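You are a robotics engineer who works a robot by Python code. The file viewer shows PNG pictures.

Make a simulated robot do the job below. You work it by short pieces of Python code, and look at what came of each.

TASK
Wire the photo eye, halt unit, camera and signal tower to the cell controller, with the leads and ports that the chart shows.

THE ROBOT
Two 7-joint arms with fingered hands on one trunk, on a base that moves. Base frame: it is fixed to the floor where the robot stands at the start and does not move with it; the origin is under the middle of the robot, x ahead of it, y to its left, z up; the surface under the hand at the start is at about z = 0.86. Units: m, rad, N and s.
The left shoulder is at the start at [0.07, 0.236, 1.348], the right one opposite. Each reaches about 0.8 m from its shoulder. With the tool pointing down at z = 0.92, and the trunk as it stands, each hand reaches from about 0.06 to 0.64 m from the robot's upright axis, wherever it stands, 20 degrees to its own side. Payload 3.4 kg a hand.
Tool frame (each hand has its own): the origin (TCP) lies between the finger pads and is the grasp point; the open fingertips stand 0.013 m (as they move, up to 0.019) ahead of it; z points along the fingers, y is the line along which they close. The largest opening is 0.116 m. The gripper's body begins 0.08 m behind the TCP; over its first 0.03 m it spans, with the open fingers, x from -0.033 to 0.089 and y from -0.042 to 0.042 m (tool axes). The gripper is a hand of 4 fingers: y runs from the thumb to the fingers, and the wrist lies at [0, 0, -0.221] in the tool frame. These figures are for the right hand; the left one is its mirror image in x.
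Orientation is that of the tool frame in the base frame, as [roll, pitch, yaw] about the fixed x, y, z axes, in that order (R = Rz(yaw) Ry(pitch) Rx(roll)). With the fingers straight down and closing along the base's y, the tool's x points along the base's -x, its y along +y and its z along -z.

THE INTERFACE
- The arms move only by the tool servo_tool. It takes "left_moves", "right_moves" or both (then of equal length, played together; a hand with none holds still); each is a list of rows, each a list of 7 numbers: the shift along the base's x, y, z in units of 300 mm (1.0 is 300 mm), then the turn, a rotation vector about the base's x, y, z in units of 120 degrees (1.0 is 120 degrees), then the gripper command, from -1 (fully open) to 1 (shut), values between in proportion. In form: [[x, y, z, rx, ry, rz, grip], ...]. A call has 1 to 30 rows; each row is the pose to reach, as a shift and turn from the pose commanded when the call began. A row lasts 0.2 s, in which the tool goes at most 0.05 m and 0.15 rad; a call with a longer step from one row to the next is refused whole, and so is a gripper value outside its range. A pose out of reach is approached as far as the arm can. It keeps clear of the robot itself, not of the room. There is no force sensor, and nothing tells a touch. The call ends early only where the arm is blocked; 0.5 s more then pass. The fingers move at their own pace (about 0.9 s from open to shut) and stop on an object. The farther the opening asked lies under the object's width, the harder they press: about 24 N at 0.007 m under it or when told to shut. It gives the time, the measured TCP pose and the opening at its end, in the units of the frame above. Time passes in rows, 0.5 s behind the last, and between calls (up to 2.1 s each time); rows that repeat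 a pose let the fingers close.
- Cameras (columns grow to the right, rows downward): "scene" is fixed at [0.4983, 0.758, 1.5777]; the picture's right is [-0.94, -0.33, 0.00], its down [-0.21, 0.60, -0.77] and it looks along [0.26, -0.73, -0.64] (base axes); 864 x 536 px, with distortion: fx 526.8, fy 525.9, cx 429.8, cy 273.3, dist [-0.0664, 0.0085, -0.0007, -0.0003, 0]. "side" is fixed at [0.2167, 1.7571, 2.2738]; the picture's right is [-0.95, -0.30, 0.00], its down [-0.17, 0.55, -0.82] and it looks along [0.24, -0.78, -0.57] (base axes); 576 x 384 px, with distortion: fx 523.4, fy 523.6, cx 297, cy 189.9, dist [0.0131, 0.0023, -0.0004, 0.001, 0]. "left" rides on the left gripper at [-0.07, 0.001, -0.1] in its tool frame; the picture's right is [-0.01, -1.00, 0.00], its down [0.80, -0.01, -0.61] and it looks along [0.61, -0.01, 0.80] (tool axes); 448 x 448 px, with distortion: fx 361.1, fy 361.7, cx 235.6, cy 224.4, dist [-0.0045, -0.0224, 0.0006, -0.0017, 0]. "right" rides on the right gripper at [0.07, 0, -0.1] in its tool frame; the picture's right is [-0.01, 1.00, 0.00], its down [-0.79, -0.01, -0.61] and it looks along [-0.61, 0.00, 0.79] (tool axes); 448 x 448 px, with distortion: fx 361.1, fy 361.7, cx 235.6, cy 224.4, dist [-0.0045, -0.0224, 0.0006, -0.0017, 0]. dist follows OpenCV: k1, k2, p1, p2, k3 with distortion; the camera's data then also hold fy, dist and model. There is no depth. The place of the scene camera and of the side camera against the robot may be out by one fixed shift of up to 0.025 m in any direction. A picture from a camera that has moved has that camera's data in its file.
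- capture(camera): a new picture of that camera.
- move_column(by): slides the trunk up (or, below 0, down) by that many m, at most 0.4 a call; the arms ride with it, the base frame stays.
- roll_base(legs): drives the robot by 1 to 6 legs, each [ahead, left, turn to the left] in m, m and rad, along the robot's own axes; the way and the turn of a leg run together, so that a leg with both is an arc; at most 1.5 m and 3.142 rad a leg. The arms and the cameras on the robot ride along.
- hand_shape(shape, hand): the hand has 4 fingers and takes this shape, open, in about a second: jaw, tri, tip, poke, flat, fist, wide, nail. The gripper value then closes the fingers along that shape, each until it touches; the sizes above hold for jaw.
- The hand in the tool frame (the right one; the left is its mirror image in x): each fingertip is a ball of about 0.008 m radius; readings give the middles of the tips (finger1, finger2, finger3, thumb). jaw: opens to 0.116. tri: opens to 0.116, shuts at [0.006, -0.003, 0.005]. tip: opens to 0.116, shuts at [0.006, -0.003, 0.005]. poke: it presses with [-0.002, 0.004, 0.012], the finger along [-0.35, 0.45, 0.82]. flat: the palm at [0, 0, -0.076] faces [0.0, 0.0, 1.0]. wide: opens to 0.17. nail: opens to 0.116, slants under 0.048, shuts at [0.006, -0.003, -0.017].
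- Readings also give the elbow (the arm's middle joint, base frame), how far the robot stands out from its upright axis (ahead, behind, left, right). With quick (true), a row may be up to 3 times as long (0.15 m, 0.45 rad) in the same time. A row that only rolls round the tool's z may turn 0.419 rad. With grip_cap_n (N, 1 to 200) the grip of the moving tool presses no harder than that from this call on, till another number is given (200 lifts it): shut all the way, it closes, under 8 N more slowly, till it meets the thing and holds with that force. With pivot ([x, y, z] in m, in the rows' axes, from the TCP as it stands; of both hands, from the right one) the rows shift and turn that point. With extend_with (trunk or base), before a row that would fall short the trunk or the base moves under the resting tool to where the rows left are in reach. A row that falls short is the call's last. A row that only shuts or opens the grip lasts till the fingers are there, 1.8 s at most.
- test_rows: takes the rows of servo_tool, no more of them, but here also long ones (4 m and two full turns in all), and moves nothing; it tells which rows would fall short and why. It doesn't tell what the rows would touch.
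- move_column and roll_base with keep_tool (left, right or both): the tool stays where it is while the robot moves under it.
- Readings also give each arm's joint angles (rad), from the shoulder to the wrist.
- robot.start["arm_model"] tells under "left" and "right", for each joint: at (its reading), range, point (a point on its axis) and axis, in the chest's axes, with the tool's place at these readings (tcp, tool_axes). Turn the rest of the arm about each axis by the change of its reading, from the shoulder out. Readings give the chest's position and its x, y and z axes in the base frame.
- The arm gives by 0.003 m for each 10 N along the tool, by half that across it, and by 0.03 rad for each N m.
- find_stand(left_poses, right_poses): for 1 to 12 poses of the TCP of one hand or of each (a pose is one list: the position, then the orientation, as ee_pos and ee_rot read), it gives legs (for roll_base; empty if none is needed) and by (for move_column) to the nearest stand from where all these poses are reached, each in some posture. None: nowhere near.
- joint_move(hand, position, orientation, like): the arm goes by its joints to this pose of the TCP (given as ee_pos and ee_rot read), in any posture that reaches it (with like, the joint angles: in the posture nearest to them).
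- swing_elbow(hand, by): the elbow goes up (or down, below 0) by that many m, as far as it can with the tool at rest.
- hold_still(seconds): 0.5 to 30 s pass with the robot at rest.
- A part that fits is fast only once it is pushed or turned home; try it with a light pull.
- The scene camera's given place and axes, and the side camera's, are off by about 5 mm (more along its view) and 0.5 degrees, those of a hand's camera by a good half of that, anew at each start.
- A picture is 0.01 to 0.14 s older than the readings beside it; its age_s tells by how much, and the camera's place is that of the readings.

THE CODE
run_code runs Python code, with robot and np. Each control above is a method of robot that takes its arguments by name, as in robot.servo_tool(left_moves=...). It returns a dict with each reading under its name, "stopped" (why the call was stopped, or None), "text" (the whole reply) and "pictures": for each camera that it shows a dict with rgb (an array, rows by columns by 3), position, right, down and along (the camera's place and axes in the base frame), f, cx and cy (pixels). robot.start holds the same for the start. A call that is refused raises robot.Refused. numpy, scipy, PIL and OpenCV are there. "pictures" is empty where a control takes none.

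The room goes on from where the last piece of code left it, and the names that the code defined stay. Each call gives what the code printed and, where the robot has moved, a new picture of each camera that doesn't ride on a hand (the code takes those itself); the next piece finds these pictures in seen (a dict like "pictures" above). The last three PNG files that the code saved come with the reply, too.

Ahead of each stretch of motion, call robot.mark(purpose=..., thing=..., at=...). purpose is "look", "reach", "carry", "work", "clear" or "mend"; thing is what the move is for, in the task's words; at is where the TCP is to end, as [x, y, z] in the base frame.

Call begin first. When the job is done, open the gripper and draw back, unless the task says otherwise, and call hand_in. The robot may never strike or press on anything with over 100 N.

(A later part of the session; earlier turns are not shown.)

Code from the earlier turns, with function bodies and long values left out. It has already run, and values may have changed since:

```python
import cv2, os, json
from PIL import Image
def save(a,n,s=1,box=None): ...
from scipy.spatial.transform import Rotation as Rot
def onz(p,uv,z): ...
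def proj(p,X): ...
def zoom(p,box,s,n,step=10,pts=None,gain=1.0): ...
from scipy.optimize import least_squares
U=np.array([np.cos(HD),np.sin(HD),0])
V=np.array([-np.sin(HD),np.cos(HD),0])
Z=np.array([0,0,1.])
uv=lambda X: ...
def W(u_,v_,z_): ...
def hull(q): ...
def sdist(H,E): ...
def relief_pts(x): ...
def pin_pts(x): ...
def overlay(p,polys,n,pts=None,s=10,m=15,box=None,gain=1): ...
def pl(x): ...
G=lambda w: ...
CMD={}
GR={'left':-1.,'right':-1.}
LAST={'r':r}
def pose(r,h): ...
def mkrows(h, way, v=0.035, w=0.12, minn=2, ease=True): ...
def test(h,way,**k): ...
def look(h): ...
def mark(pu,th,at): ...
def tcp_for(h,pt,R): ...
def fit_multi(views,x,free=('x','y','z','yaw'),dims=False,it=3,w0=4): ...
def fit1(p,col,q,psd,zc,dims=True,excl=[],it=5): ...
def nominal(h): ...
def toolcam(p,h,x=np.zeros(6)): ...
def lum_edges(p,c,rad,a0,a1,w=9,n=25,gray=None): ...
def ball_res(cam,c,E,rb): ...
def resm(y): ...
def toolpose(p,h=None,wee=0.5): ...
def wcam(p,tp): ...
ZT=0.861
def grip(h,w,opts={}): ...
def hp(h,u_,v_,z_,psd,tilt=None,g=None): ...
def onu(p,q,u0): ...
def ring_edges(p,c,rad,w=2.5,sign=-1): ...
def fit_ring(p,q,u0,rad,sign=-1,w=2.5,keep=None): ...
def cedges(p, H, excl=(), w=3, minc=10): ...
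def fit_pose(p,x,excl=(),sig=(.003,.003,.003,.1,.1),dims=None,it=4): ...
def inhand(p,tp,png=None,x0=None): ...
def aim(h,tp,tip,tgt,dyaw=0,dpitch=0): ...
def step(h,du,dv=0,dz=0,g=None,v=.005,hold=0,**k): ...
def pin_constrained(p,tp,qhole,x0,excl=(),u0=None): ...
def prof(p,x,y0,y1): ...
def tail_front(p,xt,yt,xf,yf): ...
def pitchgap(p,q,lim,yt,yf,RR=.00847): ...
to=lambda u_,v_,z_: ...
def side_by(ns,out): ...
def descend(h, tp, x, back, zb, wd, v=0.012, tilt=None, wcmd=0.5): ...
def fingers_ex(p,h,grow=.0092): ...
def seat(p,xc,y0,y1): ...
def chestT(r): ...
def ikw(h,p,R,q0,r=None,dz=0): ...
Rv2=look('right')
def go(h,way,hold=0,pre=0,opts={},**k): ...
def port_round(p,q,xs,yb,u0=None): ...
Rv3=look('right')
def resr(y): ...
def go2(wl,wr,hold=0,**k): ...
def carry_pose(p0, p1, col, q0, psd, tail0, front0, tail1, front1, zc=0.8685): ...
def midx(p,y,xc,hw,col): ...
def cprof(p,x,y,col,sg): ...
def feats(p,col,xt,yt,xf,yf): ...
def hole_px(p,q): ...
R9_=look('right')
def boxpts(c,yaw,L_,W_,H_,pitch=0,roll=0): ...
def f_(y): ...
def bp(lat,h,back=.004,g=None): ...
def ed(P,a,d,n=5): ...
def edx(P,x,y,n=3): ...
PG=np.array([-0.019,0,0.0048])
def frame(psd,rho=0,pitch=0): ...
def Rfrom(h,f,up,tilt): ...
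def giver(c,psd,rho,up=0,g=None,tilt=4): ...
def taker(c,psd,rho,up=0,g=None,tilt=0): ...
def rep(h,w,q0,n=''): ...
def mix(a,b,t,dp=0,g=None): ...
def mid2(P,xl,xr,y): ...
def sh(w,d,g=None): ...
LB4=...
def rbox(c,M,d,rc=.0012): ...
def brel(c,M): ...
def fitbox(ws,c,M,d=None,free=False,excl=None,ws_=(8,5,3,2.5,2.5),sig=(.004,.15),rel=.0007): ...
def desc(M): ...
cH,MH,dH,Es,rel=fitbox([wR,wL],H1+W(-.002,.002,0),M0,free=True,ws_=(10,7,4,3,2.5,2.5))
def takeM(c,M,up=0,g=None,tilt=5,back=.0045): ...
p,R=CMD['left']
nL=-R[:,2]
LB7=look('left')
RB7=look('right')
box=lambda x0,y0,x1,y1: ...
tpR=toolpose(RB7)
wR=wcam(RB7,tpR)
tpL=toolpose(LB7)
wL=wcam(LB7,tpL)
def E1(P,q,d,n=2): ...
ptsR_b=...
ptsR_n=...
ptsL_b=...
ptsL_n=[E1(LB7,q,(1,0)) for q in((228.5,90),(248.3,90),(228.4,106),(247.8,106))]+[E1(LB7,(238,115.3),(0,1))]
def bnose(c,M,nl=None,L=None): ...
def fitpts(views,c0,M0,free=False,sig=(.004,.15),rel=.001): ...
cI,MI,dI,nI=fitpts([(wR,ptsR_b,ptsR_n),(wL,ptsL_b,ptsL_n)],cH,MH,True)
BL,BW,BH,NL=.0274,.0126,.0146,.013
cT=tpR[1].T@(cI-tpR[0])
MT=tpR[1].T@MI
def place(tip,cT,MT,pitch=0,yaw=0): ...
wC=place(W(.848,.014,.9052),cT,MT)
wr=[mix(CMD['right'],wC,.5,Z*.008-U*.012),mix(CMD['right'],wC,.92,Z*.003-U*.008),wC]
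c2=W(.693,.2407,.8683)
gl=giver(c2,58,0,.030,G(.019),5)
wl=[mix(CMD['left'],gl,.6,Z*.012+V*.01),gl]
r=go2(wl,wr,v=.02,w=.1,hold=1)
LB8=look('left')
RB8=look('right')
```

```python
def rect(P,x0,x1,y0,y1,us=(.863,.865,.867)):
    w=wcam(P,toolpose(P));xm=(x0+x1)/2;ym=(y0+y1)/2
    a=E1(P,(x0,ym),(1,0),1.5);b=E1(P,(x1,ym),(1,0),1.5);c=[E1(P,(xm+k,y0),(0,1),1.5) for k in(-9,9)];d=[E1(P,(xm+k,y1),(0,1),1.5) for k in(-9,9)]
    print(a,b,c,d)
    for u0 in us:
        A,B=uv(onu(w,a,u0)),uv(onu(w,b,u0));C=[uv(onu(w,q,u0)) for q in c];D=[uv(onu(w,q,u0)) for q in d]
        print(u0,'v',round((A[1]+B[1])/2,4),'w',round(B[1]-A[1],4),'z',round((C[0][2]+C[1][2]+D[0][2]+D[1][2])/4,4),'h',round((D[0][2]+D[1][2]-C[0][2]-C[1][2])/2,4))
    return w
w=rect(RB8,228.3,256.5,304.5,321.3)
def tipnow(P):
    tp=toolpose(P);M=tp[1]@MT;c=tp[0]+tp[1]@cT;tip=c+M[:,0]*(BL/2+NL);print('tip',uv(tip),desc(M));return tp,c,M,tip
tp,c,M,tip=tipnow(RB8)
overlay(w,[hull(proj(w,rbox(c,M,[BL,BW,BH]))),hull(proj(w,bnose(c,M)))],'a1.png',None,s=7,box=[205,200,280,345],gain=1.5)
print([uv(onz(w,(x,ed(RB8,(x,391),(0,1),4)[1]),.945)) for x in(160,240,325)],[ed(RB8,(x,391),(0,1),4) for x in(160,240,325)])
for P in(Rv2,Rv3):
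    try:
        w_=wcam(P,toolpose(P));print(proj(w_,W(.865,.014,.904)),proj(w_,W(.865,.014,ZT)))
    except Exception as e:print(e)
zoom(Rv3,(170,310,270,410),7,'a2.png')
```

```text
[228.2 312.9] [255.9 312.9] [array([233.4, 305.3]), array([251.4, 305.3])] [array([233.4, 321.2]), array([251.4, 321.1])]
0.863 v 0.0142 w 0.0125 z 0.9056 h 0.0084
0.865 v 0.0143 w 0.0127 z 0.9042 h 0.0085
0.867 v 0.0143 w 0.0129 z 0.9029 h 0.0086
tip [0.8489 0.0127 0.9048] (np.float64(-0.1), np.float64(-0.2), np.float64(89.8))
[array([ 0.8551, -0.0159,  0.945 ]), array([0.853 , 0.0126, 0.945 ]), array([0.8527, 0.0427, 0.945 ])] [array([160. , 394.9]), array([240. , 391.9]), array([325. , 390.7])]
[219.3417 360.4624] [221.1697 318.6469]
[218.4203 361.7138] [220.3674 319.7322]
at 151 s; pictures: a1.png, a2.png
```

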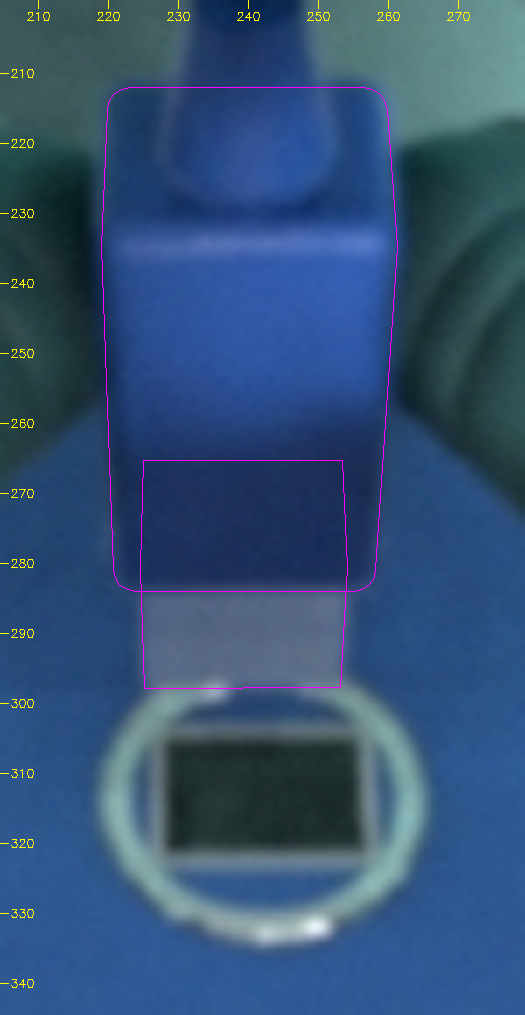

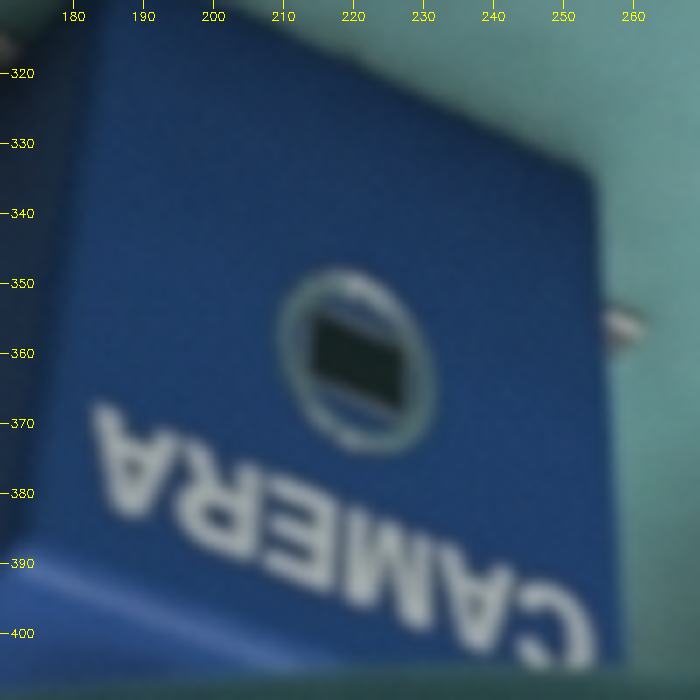

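```python
wv=aim('right',tp,tip,W(.8615,.0143,.9043),0,0)
mark('work','blue lead plug into CAMERA',wv[0]+U*.0165)
r=go('right',[wv],v=.005,hold=1)
RB9=look('right');w=rect(RB9,228.3,256.5,292,309,(.865,));tp,c,M,tip=tipnow(RB9)
zoom(RB9,(200,200,280,335),7,'a1.png',gain=1.5)
```

```text
rows 4 stopped None t 151.9 tcp uv [0.8125 0.014  0.9041] err mm [ 0.1 -0.4 -0.1] rot err [ 0.004  0.002 -0.002] w 0.0129 q [0.911, 0.862, -1.18, 1.651, -2.046, 1.408, 2.299] chest z 1.2806
[226.8 300.5] [257.9 300.5] [array([233.4, 290.5]), array([251.4, 290.8])] [array([233.4, 310.4]), array([251.4, 310.4])]
0.865 v 0.0159 w 0.0135 z 0.9045 h 0.0104
tip [0.8607 0.0144 0.9036] (np.float64(-0.2), np.float64(-0.2), np.float64(89.8))
at 152 s; pictures: scene, side, a1.png
```

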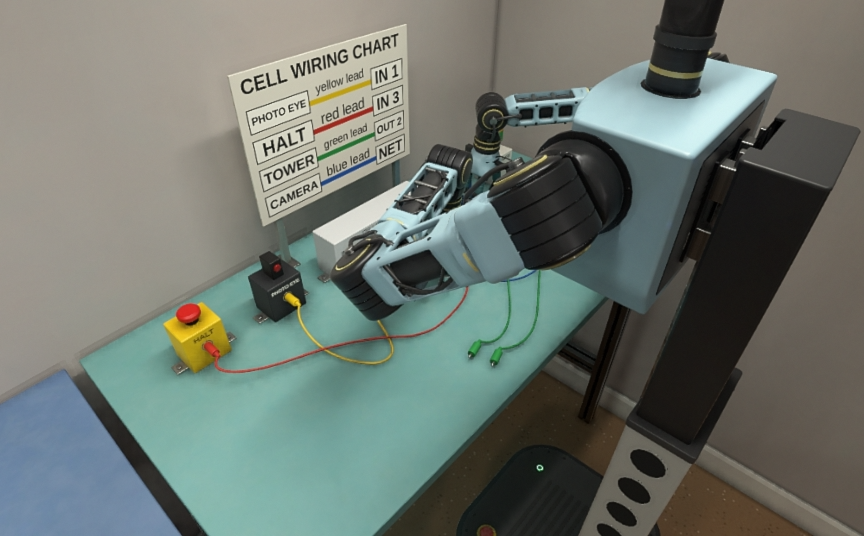

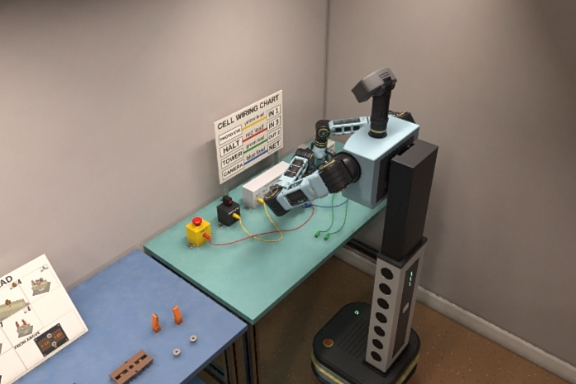

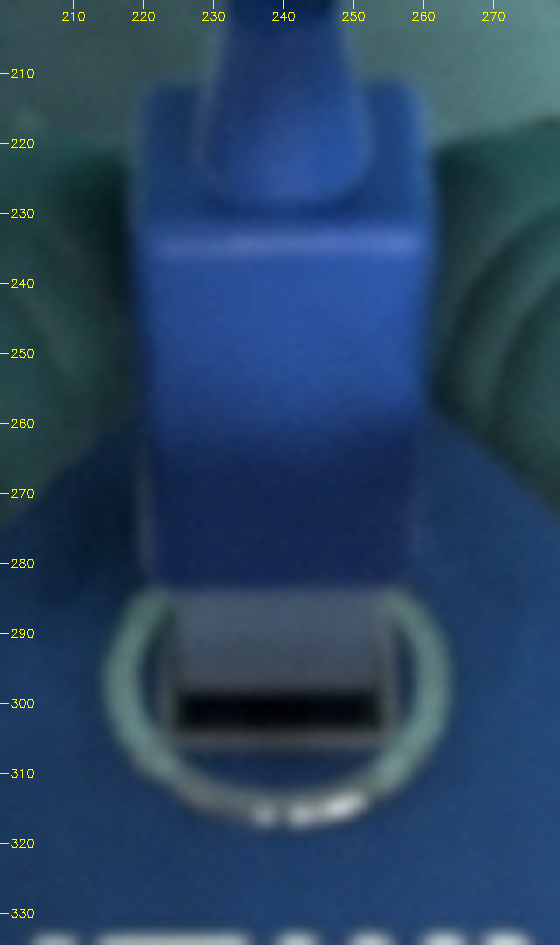

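```python
w8=wcam(RB8,toolpose(RB8));w9=wcam(RB9,toolpose(RB9))
for u0 in(.861,.863,.865,.867):
    X=onu(w8,(242,321.2),u0);print(u0,uv(X),proj(w9,X),uv(onu(w9,(239.3,304),u0)))
X=W(.865,.0143,.9085);print('jac',proj(w9,X+U*.001)-proj(w9,X),proj(w9,X+Z*.001)-proj(w9,X))
print(uv(w8['position']),uv(w9['position']),uv(RB8['position']),uv(RB9['position']))
print(proj(w9,bnose(c,M)).round(1).tolist())
for P,ys in((RB8,(313,)),(RB9,(296,))):
    g=P['rgb'][ys[0]-1:ys[0]+2,210:272].mean(0)[:,1];print(' '.join('%d:%d'%(210+i,a) for i,a in enumerate(g)))
for P,y0 in((RB8,292),(RB9,278)):
    g=P['rgb'][y0:y0+66,236:243].mean(1)[:,1];print(' '.join('%d:%d'%(y0+i,a) for i,a in enumerate(g)))
```

```text
0.861 [0.861  0.0141 0.9111] [238.2974 307.6599] [0.861  0.0145 0.9093]
0.863 [0.863  0.0141 0.9098] [238.3585 307.8666] [0.863  0.0145 0.9079]
0.865 [0.865  0.0142 0.9085] [238.4177 308.0672] [0.865  0.0146 0.9064]
0.867 [0.867  0.0142 0.9072] [238.4751 308.2618] [0.867  0.0146 0.905 ]
jac [-0.0137  1.3777] [0.0285 1.9893]
[0.7239 0.0106 1.    ] [0.7357 0.0125 0.9988] [0.7229 0.0094 0.9985] [0.7349 0.0117 0.9967]
[[224.5, 280.6], [254.1, 280.5], [224.9, 265.3], [253.3, 265.2], [225.0, 297.7], [253.1, 297.7], [225.4, 282.5], [252.4, 282.4], [225.2, 296.2], [252.8, 296.2], [225.4, 289.0], [252.5, 288.9]]
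210:55 211:57 212:56 213:56 214:55 215:56 216:54 217:55 218:64 219:83 220:101 221:112 222:110 223:94 224:71 225:60 226:71 227:78 228:61 229:36 230:27 231:29 232:31 233:34 234:36 235:36 236:36 237:36 238:35 239:34 240:32 241:30 242:30 243:31 244:30 245:31 246:30 247:31 248:31 249:29 250:29 251:29 252:29 253:28 254:30 255:38 256:64 257:85 258:82 259:67 260:67 261:87 262:107 263:115 264:108 265:89 266:68 267:58 268:56 269:57 270:57 271:58
210:34 211:34 212:34 213:35 214:46 215:63 216:75 217:80 218:77 219:61 220:41 221:30 222:35 223:42 224:40 225:40 226:44 227:46 228:47 229:48 230:48 231:47 232:47 233:48 234:48 235:47 236:48 237:46 238:45 239:45 240:47 241:46 242:46 243:46 244:47 245:47 246:47 247:48 248:48 249:47 250:46 251:47 252:46 253:44 254:47 255:51 256:45 257:35 258:38 259:57 260:75 261:82 262:80 263:70 264:54 265:42 266:40 267:41 268:41 269:42 270:42 271:42
292:70 293:70 294:70 295:71 296:72 297:72 298:70 299:59 300:49 301:45 302:50 303:62 304:65 305:52 306:33 307:28 308:31 309:33 310:32 311:32 312:33 313:33 314:34 315:34 316:33 317:33 318:33 319:34 320:40 321:59 322:80 323:82 324:71 325:61 326:59 327:59 328:63 329:78 330:96 331:108 332:111 333:101 334:81 335:64 336:58 337:59 338:59 339:60 340:60 341:60 342:60 343:61 344:61 345:60 346:60 347:61 348:61 349:66 350:86 351:107 352:117 353:117 354:117 355:117 356:117 357:117
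278:26 279:26 280:26 281:27 282:28 283:33 284:44 285:52 286:55 287:56 288:56 289:55 290:54 291:53 292:51 293:50 294:48 295:48 296:47 297:43 298:31 299:14 300:3 301:2 302:4 303:11 304:27 305:38 306:38 307:30 308:26 309:28 310:30 311:33 312:42 313:56 314:71 315:83 316:86 317:71 318:50 319:40 320:39 321:40 322:40 323:41 324:41 325:41 326:42 327:43 328:42 329:43 330:42 331:43 332:47 333:62 334:79 335:89 336:91 337:91 338:92 339:91 340:91 341:92 342:91 343:91
at 152 s; pictures: none, as the robot has not moved
```

```python
r=step('right',.009,0,-.0003,v=.002,hold=0)
RB10=look('right');tp,c,M,tip=tipnow(RB10)
zoom(RB10,(200,200,280,335),7,'a1.png',gain=1.7)
def col(P,y0,y1,x0=236,x1=243,ch=1):
    g=P['rgb'][y0:y1,x0:x1].mean(1)[:,ch];print(' '.join('%d:%d'%(y0+i,a) for i,a in enumerate(g)))
col(RB10,275,330)
```

```text
rows 6 stopped None t 155.4 tcp uv [0.82   0.0132 0.9032] err mm [-1.4 -1.2 -0.7] rot err [ 0.004  0.002 -0.002] w 0.0129 q [0.922, 0.836, -1.18, 1.606, -2.044, 1.408, 2.278] chest z 1.2796
tip [0.8693 0.0143 0.9028] (np.float64(-0.1), np.float64(-0.3), np.float64(89.8))
275:23 276:24 277:24 278:23 279:23 280:23 281:22 282:23 283:23 284:26 285:31 286:34 287:34 288:33 289:33 290:32 291:31 292:28 293:21 294:17 295:21 296:21 297:16 298:13 299:14 300:15 301:17 302:24 303:38 304:54 305:72 306:80 307:64 308:38 309:26 310:26 311:27 312:28 313:29 314:29 315:30 316:30 317:30 318:30 319:31 320:31 321:31 322:32 323:41 324:56 325:68 326:72 327:73 328:73 329:73
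at 155 s; pictures: scene, side, a1.png
```

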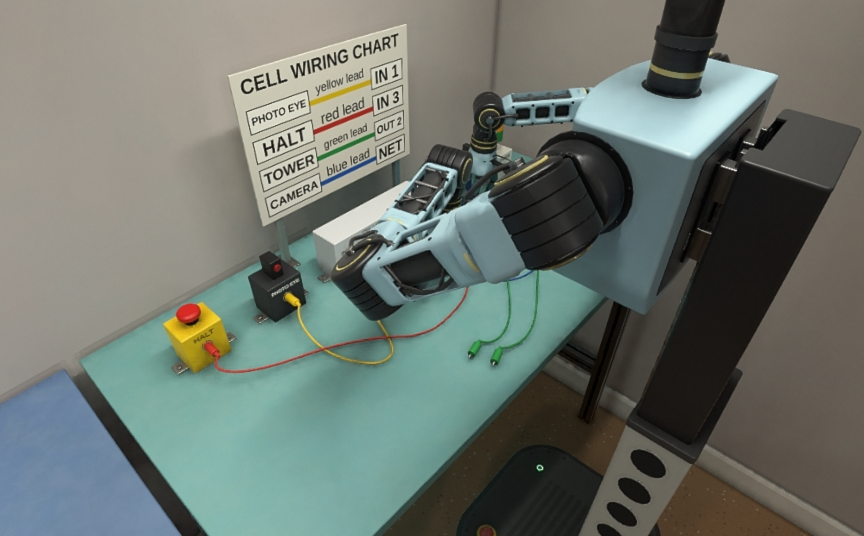

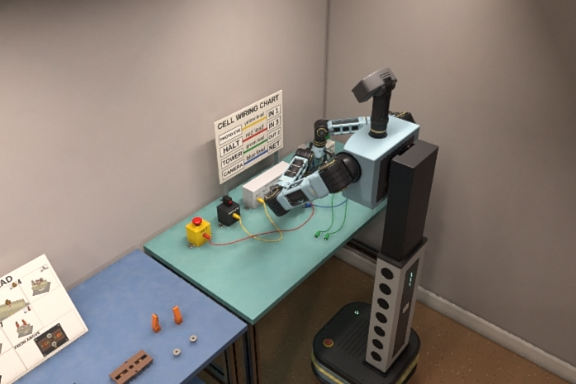

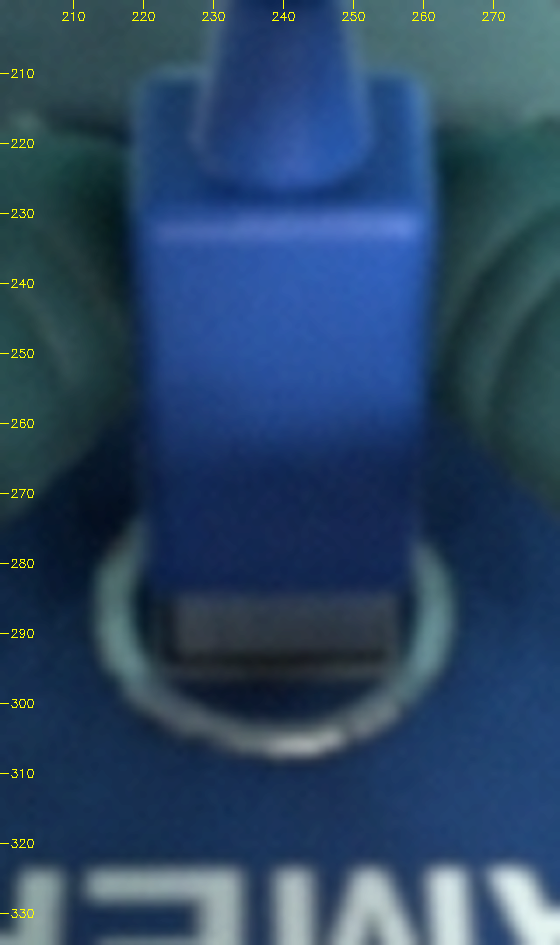

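```python
p,R=CMD['right']
r=go('right',[(p+U*.002+Z*.001,R,None),(p+U*.009+Z*.0013,R,None)],v=.002)
RB11=look('right');tp,c,M,tip=tipnow(RB11)
zoom(RB11,(200,200,280,335),7,'a1.png',gain=1.7);col(RB11,275,330)
```

```text
rows 6 stopped None t 159.0 tcp uv [0.8272 0.0135 0.905 ] err mm [-3.2 -1.  -0.2] rot err [0.006 0.007 0.   ] w 0.0129 q [0.935, 0.813, -1.178, 1.564, -2.039, 1.414, 2.255] chest z 1.2799
tip [0.8756 0.0137 0.9041] (np.float64(-0.0), np.float64(-0.5), np.float64(89.8))
275:13 276:12 277:12 278:11 279:9 280:8 281:8 282:7 283:6 284:6 285:7 286:7 287:7 288:7 289:11 290:22 291:35 292:47 293:54 294:50 295:33 296:15 297:10 298:12 299:14 300:15 301:16 302:17 303:18 304:19 305:20 306:20 307:20 308:20 309:20 310:23 311:30 312:38 313:42 314:43 315:43 316:43 317:43 318:43 319:43 320:43 321:44 322:44 323:44 324:43 325:44 326:43 327:43 328:44 329:43
at 159 s; pictures: scene, side, a1.png
```

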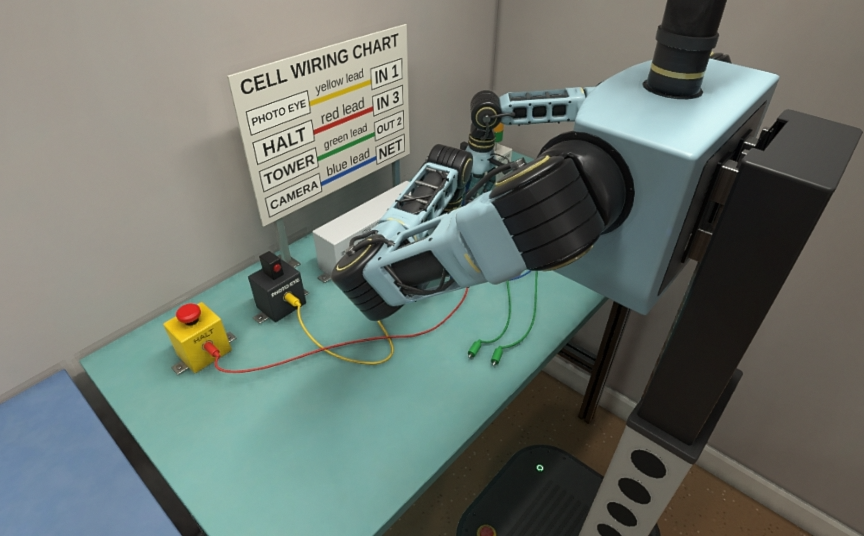

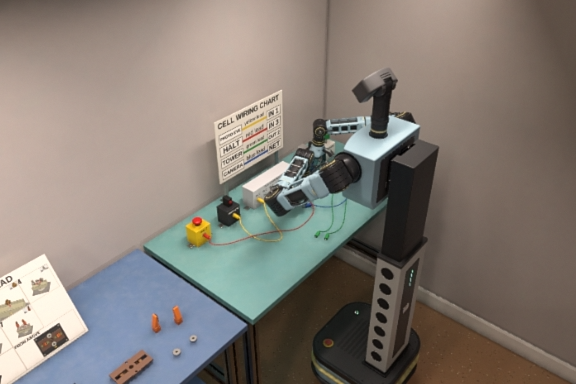

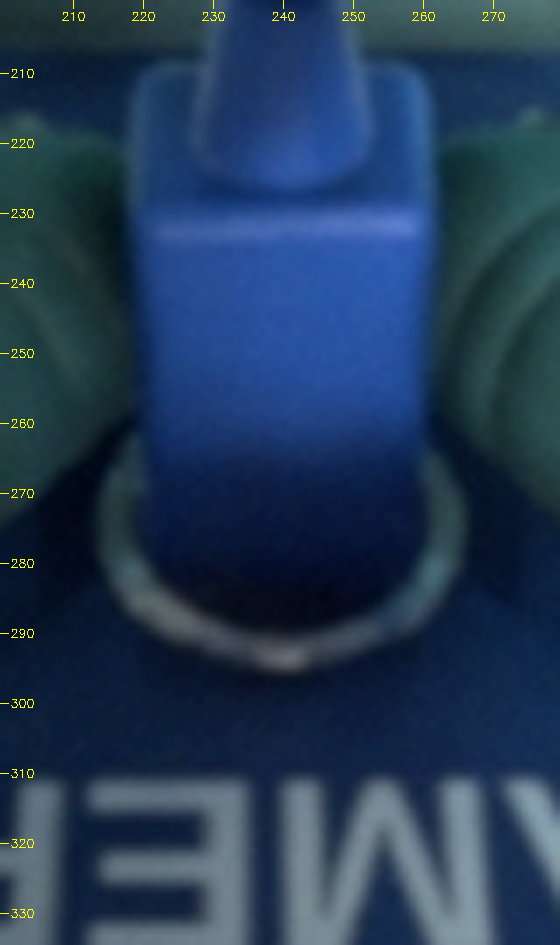

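```python
r=step('right',.0055,0,0,v=.0015,hold=1)
RB12=look('right');tp,c,M,tip=tipnow(RB12)
zoom(RB11,(200,200,280,335),6,'t1.png',gain=3);zoom(RB12,(200,200,280,335),6,'t2.png',gain=3);side_by(['t1.png','t2.png'],'a1.png');col(RB12,275,320);col(RB12,275,295,224,229,2);col(RB11,275,295,224,229,2);col(RB12,224,238,230,250,2);col(RB11,224,238,230,250,2)
```

```text
rows 6 stopped None t 162.3 tcp uv [0.8284 0.014  0.9042] err mm [-7.5 -0.4 -1. ] rot err [ 0.006  0.009 -0.004] w 0.0129 q [0.941, 0.798, -1.18, 1.539, -2.037, 1.417, 2.246] chest z 1.2808
tip [0.8768 0.0147 0.9042] (np.float64(-0.1), np.float64(-0.6), np.float64(89.9))
275:14 276:13 277:11 278:11 279:9 280:8 281:8 282:7 283:7 284:6 285:6 286:6 287:6 288:12 289:22 290:31 291:36 292:35 293:27 294:16 295:13 296:14 297:15 298:15 299:16 300:16 301:17 302:17 303:17 304:18 305:18 306:18 307:19 308:21 309:26 310:36 311:44 312:47 313:47 314:47 315:49 316:48 317:49 318:49 319:49
275:37 276:35 277:34 278:32 279:30 280:28 281:27 282:26 283:26 284:27 285:34 286:42 287:47 288:48 289:46 290:37 291:30 292:26 293:26 294:27
275:34 276:33 277:31 278:30 279:28 280:25 281:23 282:22 283:22 284:25 285:31 286:39 287:50 288:57 289:58 290:51 291:39 292:28 293:23 294:23
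224:76 225:71 226:72 227:81 228:92 229:102 230:108 231:109 232:105 233:102 234:102 235:102 236:102 237:102
224:84 225:79 226:72 227:66 228:69 229:79 230:90 231:99 232:104 233:103 234:99 235:96 236:96 237:95
at 162 s; pictures: scene, side, a1.png
```

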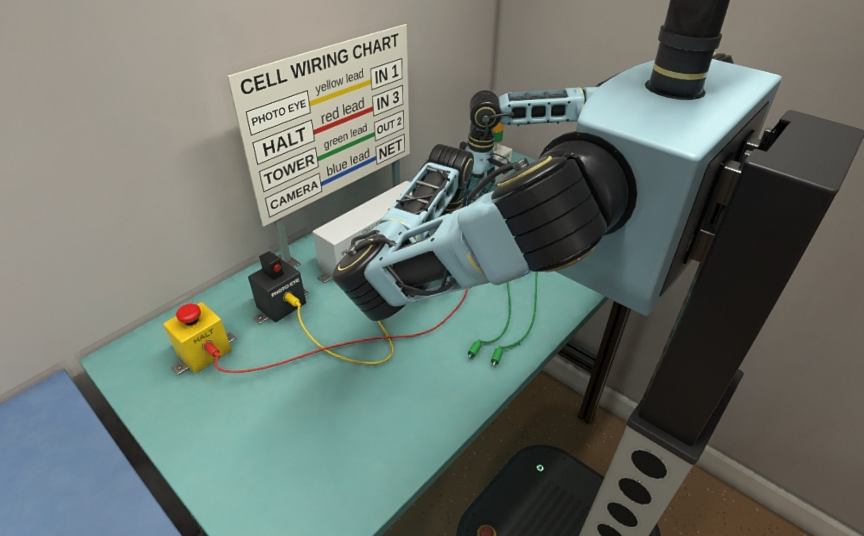

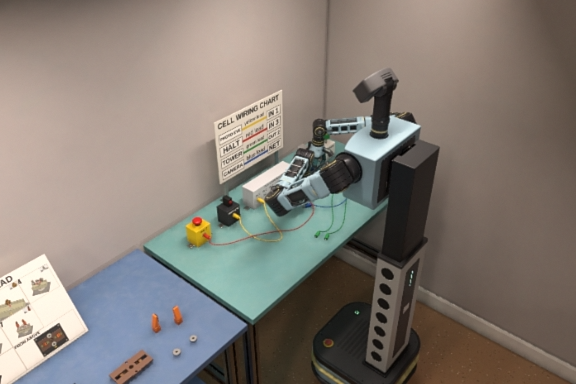

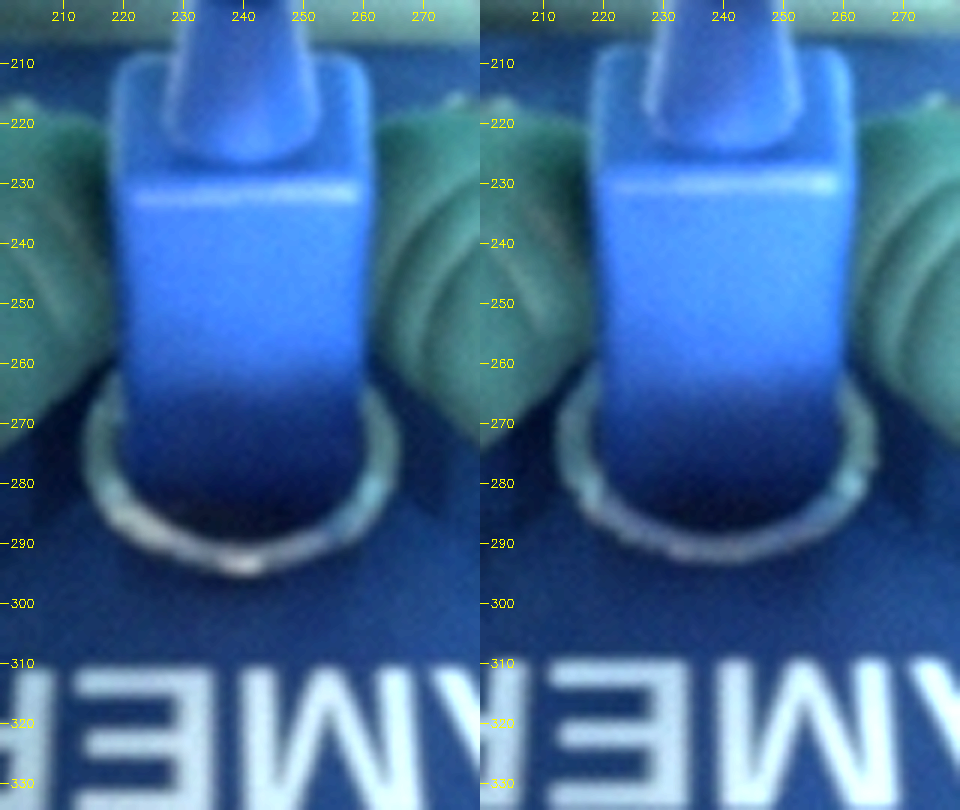

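```python
def faceview(P,v0,z0,u0,n,half=.016,s=20000,gain=1,w=None):
    w=w or wcam(P,toolpose(P));a=np.arange(-half,half,1/s);vv,zz=np.meshgrid(v0-a,z0-a)
    X=u0*U+vv[...,None]*V+zz[...,None]*Z;q=proj(w,X.reshape(-1,3)).reshape(len(a),len(a),2).astype(np.float32)
    im=np.clip(cv2.remap(P['rgb'],q[...,0],q[...,1],cv2.INTER_CUBIC).astype(float)*gain,0,255).astype(np.uint8)
    for k in range(-15,16):
        x=int((half+k*.001)*s);L=14 if k%5==0 else 6;cv2.line(im,(x,0),(x,L),(255,255,0));cv2.line(im,(0,x),(L,x),(255,255,0))
    Image.fromarray(im).save(n)
faceview(LB4,.1646,.904,.865,'t1.png',s=15000);faceview(LB4,.2086,.904,.865,'t2.png',s=15000);faceview(RB8,.0143,.9042,.865,'t3.png',s=15000,gain=1.4);side_by(['t1.png','t2.png','t3.png'],'a1.png')
faceview(RB11,.0143,.9042,.865,'t1.png',s=15000,gain=4);faceview(RB12,.0143,.9042,.865,'t2.png',s=15000,gain=4);faceview(R9_,.297,.9042,.865,'t3.png',s=15000,gain=2);side_by(['t1.png','t2.png','t3.png'],'a2.png')
```

```text
at 162 s; pictures: a1.png, a2.png
```

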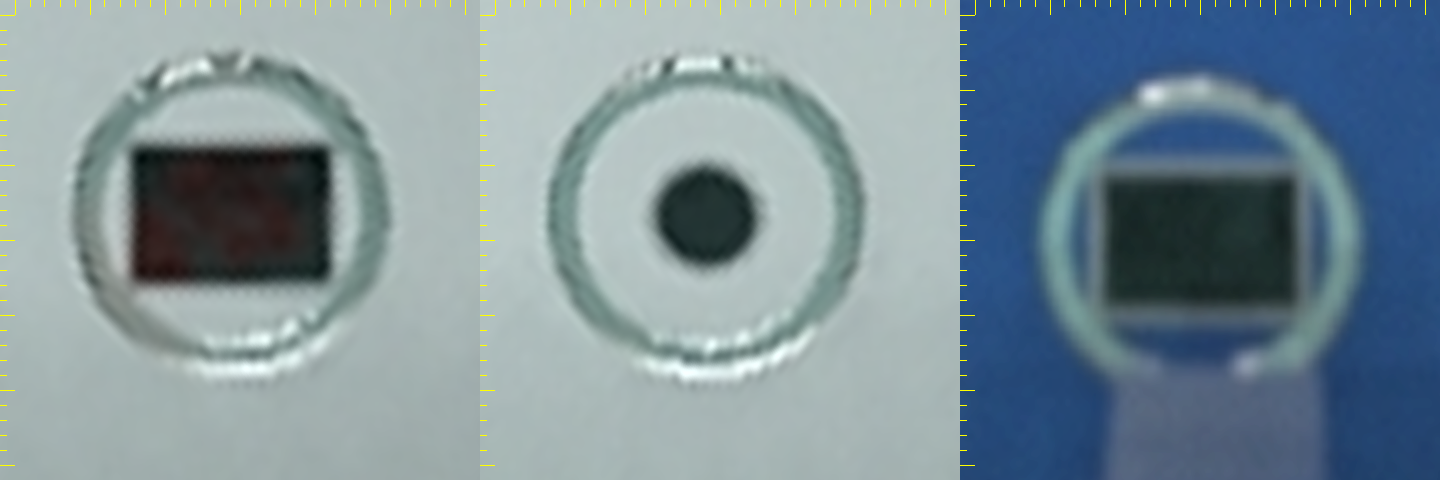

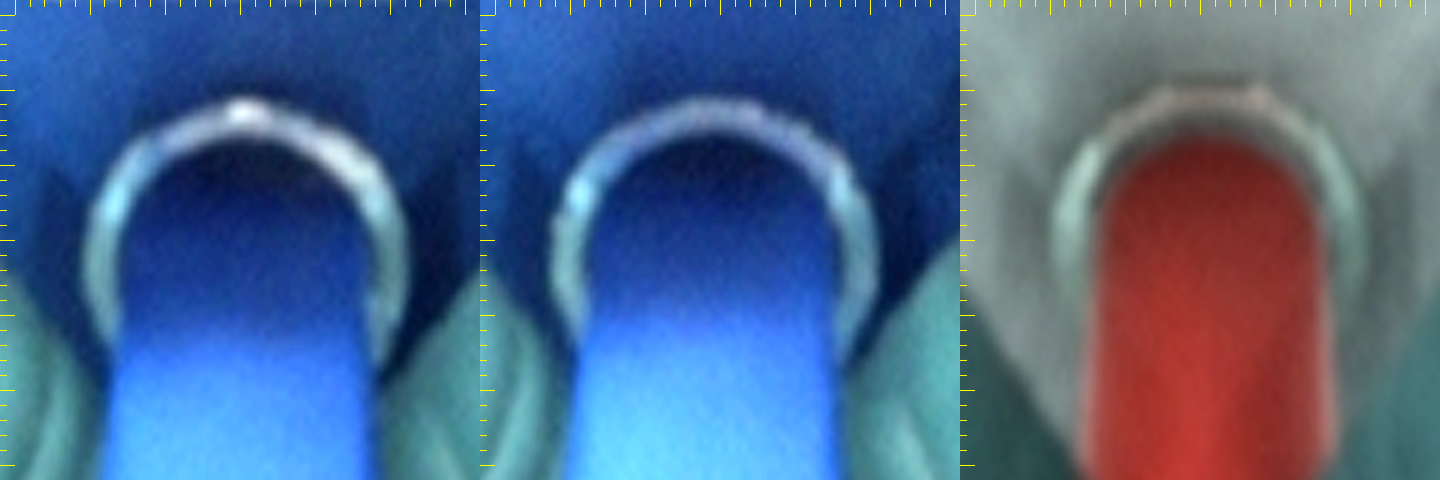

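```python
r=step('right',-.0088,0,0,v=.003,hold=1)
RB13=look('right');tp,c,M,tip=tipnow(RB13)
zoom(RB13,(200,200,280,335),6,'a1.png',gain=3);col(RB13,285,320);col(RB13,226,240,230,250,2)
```

```text
rows 5 stopped None t 165.3 tcp uv [0.8262 0.0138 0.9031] err mm [-0.9 -0.6 -2.1] rot err [ 0.003  0.001 -0.003] w 0.0129 q [0.93, 0.819, -1.176, 1.578, -2.044, 1.412, 2.265] chest z 1.2786
tip [0.8756 0.0142 0.9041] (np.float64(-0.1), np.float64(-0.1), np.float64(89.8))
285:5 286:4 287:4 288:5 289:9 290:19 291:30 292:34 293:35 294:31 295:20 296:11 297:10 298:12 299:13 300:15 301:16 302:18 303:19 304:20 305:21 306:21 307:22 308:22 309:24 310:32 311:44 312:53 313:55 314:57 315:57 316:56 317:57 318:56 319:57
226:95 227:89 228:82 229:79 230:85 231:95 232:107 233:117 234:117 235:111 236:107 237:105 238:105 239:105
at 165 s; pictures: scene, side, a1.png
```

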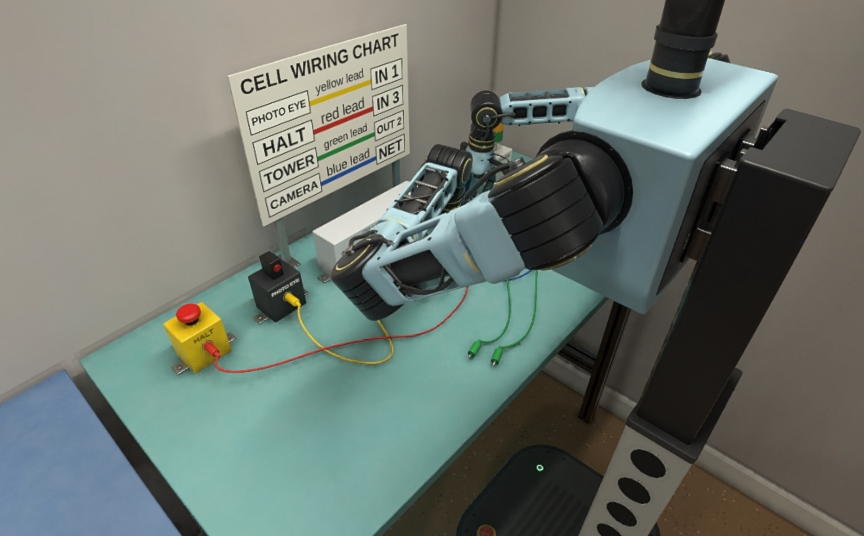

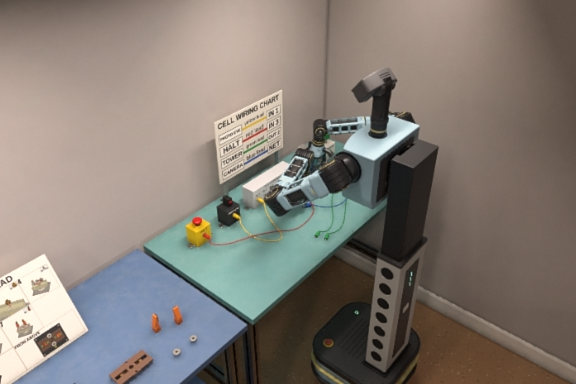

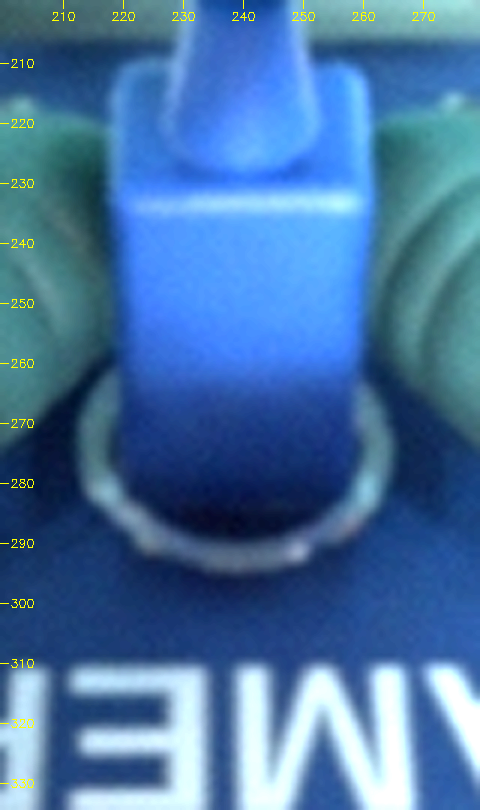

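```python
r=step('right',-.0022,0,0,v=.002,hold=0)
RB14=look('right');tp,c,M,tip=tipnow(RB14)
col(RB14,285,320);col(RB14,226,240,230,250,2)
```

```text
rows 2 stopped None t 167.9 tcp uv [0.8257 0.0136 0.9034] err mm [ 0.8 -0.8 -1.8] rot err [ 0.003 -0.    -0.002] w 0.0129 q [0.929, 0.826, -1.176, 1.588, -2.044, 1.412, 2.269] chest z 1.2807
tip [0.8749 0.0143 0.9046] (np.float64(-0.1), np.float64(-0.1), np.float64(89.8))
285:7 286:8 287:7 288:8 289:15 290:29 291:42 292:45 293:42 294:33 295:21 296:12 297:11 298:13 299:15 300:16 301:17 302:18 303:18 304:18 305:19 306:20 307:19 308:20 309:21 310:28 311:38 312:47 313:50 314:50 315:50 316:50 317:50 318:51 319:51
226:91 227:88 228:82 229:76 230:75 231:81 232:90 233:100 234:109 235:111 236:106 237:101 238:99 239:99
at 168 s; pictures: scene, side
```

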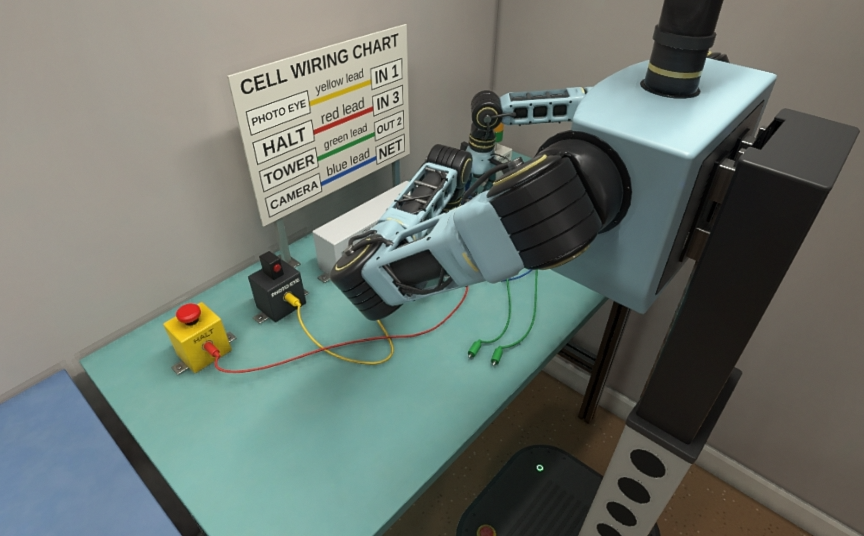

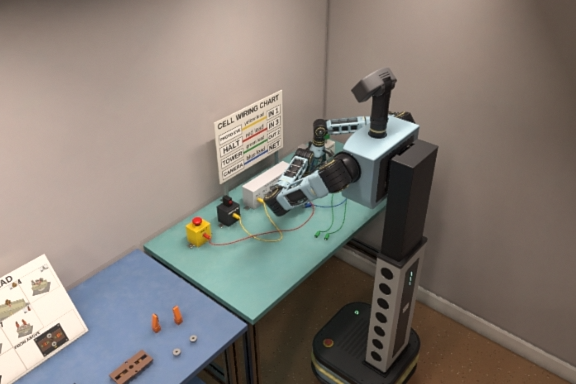

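```python
LB9=look('left');tpL=toolpose(LB9);wL=wcam(LB9,tpL)
zoom(LB9,(200,0,270,140),7,'a1.png',gain=1.2)
for y in(20,50,85,105,115):
    g=LB9['rgb'][y,208:262].astype(int);print(y,' '.join('%d:%d'%(208+i,a[2]-a[1] if y<95 else a[0]-a[1]) for i,a in enumerate(g) if i<18 or i>32))
```

```text
20 208:-1 209:-1 210:-1 211:-1 212:2 213:14 214:35 215:55 216:64 217:67 218:66 219:65 220:66 221:67 222:68 223:69 224:69 225:70 241:73 242:73 243:73 244:73 245:73 246:73 247:74 248:73 249:74 250:75 251:79 252:83 253:82 254:69 255:43 256:16 257:2 258:-2 259:-2 260:-2 261:-2
50 208:-2 209:-2 210:-3 211:-3 212:-2 213:0 214:11 215:30 216:49 217:61 218:65 219:65 220:65 221:63 222:63 223:63 224:63 225:63 241:66 242:66 243:67 244:68 245:67 246:67 247:67 248:68 249:67 250:68 251:71 252:73 253:64 254:42 255:17 256:3 257:-3 258:-3 259:-2 260:-1 261:-2
85 208:-2 209:-2 210:-2 211:-3 212:-3 213:-3 214:-1 215:5 216:19 217:37 218:50 219:57 220:58 221:59 222:59 223:60 224:61 225:60 241:67 242:68 243:68 244:68 245:68 246:68 247:68 248:66 249:66 250:66 251:65 252:55 253:34 254:11 255:0 256:-3 257:-2 258:-2 259:-3 260:-3 261:-3
105 208:-32 209:-30 210:-29 211:-29 212:-30 213:-29 214:-30 215:-30 216:-27 217:-27 218:-25 219:-24 220:-23 221:-23 222:-20 223:-14 224:-6 225:-1 241:-1 242:-2 243:-2 244:-3 245:-10 246:-19 247:-25 248:-28 249:-28 250:-29 251:-30 252:-32 253:-33 254:-34 255:-35 256:-36 257:-36 258:-36 259:-37 260:-38 261:-39
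115 208:-30 209:-30 210:-29 211:-29 212:-30 213:-30 214:-30 215:-30 216:-29 217:-29 218:-28 219:-28 220:-27 221:-27 222:-24 223:-18 224:-9 225:-3 241:0 242:0 243:-1 244:-5 245:-13 246:-25 247:-32 248:-35 249:-36 250:-37 251:-37 252:-39 253:-40 254:-40 255:-40 256:-39 257:-40 258:-39 259:-40 260:-40 261:-41
at 170 s; pictures: a1.png
```

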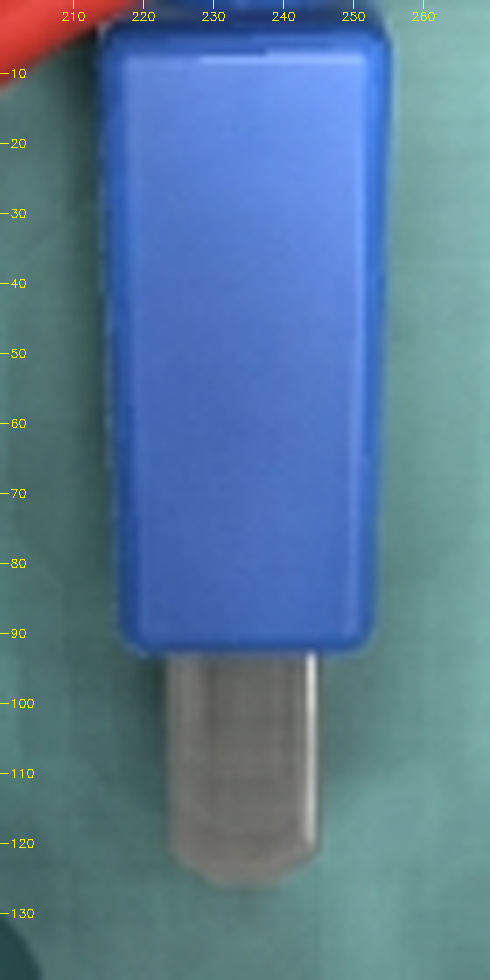

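```python
pts=[onz(wL,q,ZT+.013) for q in((234.55,20),(234.75,85))]+[onz(wL,(234.5,112),ZT+.0122)]
F=onz(wL,(234.7,92.8),ZT+.0138)
d=pts[2]-pts[0];psd=np.degrees(np.arctan2(d@V,d@U));f,s,n=frame(psd);m=np.mean(pts,0);cL=m+f*((F-m)@f-BL/2);cL[2]=ZT+.0071;print(psd,uv(cL))
offL=CMD['left'][0]-tpL[0];print(uv(offL))
AH=BL/2+.0074
w0=sh(giver(cL,psd,0,0,G(.019),5),offL*[1,1,0]-Z*.0002)
H2=W(.73,.235,.94)
mark('clear','blue lead plug in CAMERA',CMD['right'][0])
grip('right',.026)
p,R=CMD['right'];wS=taker(H2,15,45,.12,G(.027),5)
wr=[(p+W(-.010,0,.025),R,G(.027)),mix((p,R),wS,.5,Z*.03-U*.01,G(.027)),wS]
mark('reach','blue lead plug for NET',w0[0])
rl=mkrows('left',[sh(w0,Z*.01),w0],v=.007);rr=mkrows('right',wr,v=.025);print(len(rl),len(rr))
def both(rl,rr,wl,wr,hold=0,t=True):
    n=max(len(rl),len(rr))+hold;rl=rl+[rl[-1]]*(n-len(rl));rr=rr+[rr[-1]]*(n-len(rr))
    t=robot.test_rows(left_moves=rl,right_moves=rr);print(t['text'][:160])
    if not t['text'].startswith('every row'):return None
    r=robot.servo_tool(left_moves=rl,right_moves=rr);LAST['r']=r
    for h,w,rows in(('left',wl,rl),('right',wr,rr)):
        CMD[h]=(np.array(w[0]),w[1]);GR[h]=rows[-1][6];p,R=pose(r,h)
        print(h,n,r['stopped'],uv(p),(uv(p-CMD[h][0])*1000).round(1),r[h+'_joint angles'],r[h+'_gripper_width'])
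    return r
r=both(rl,rr,w0,wS)
P=look('left');tp=toolpose(P);print('pinch',uv(tp[0]+tp[1]@PG));LB10=P;zoom(P,(150,0,330,190),5,'a1.png',gain=1.3)
RB15=look('right');save(RB15['rgb'],'a_right.png',2)
```

```text
58.338378001748524 [0.6947 0.241  0.8681]
[-0.0008 -0.001  -0.0007]
stopped None t 170.9 w 0.0267 [[0.0196, 0.0196, 0.0055], [-0.0189, 0.0211, 0.0041], [-0.0192, -0.0206, 0.0033], [0.0199, -0.0209, 0.0049]]
5 10
every row is in reach
left fingertips at the last pose, as now bent (base frame): [[0.76, -0.041, 0.87], [0.79, -0.018, 0.873], [0.77, 0.01, 0.873], [0.74, -0.0
left 10 None [0.714  0.2736 0.8766] [-0.8 -0.1  1.1] [0.841, 0.278, -1.34, 1.646, 0.815, -1.67, 0.714] 0.0202
right 10 None [0.7296 0.1446 1.027 ] [ 0.6 -0.  -0.1] [0.754, 1.031, -0.909, 1.934, -1.288, 1.19, 1.993] 0.0268
pinch [0.7045 0.2584 0.8697]
at 174 s; pictures: scene, side, a1.png, a_right.png
```

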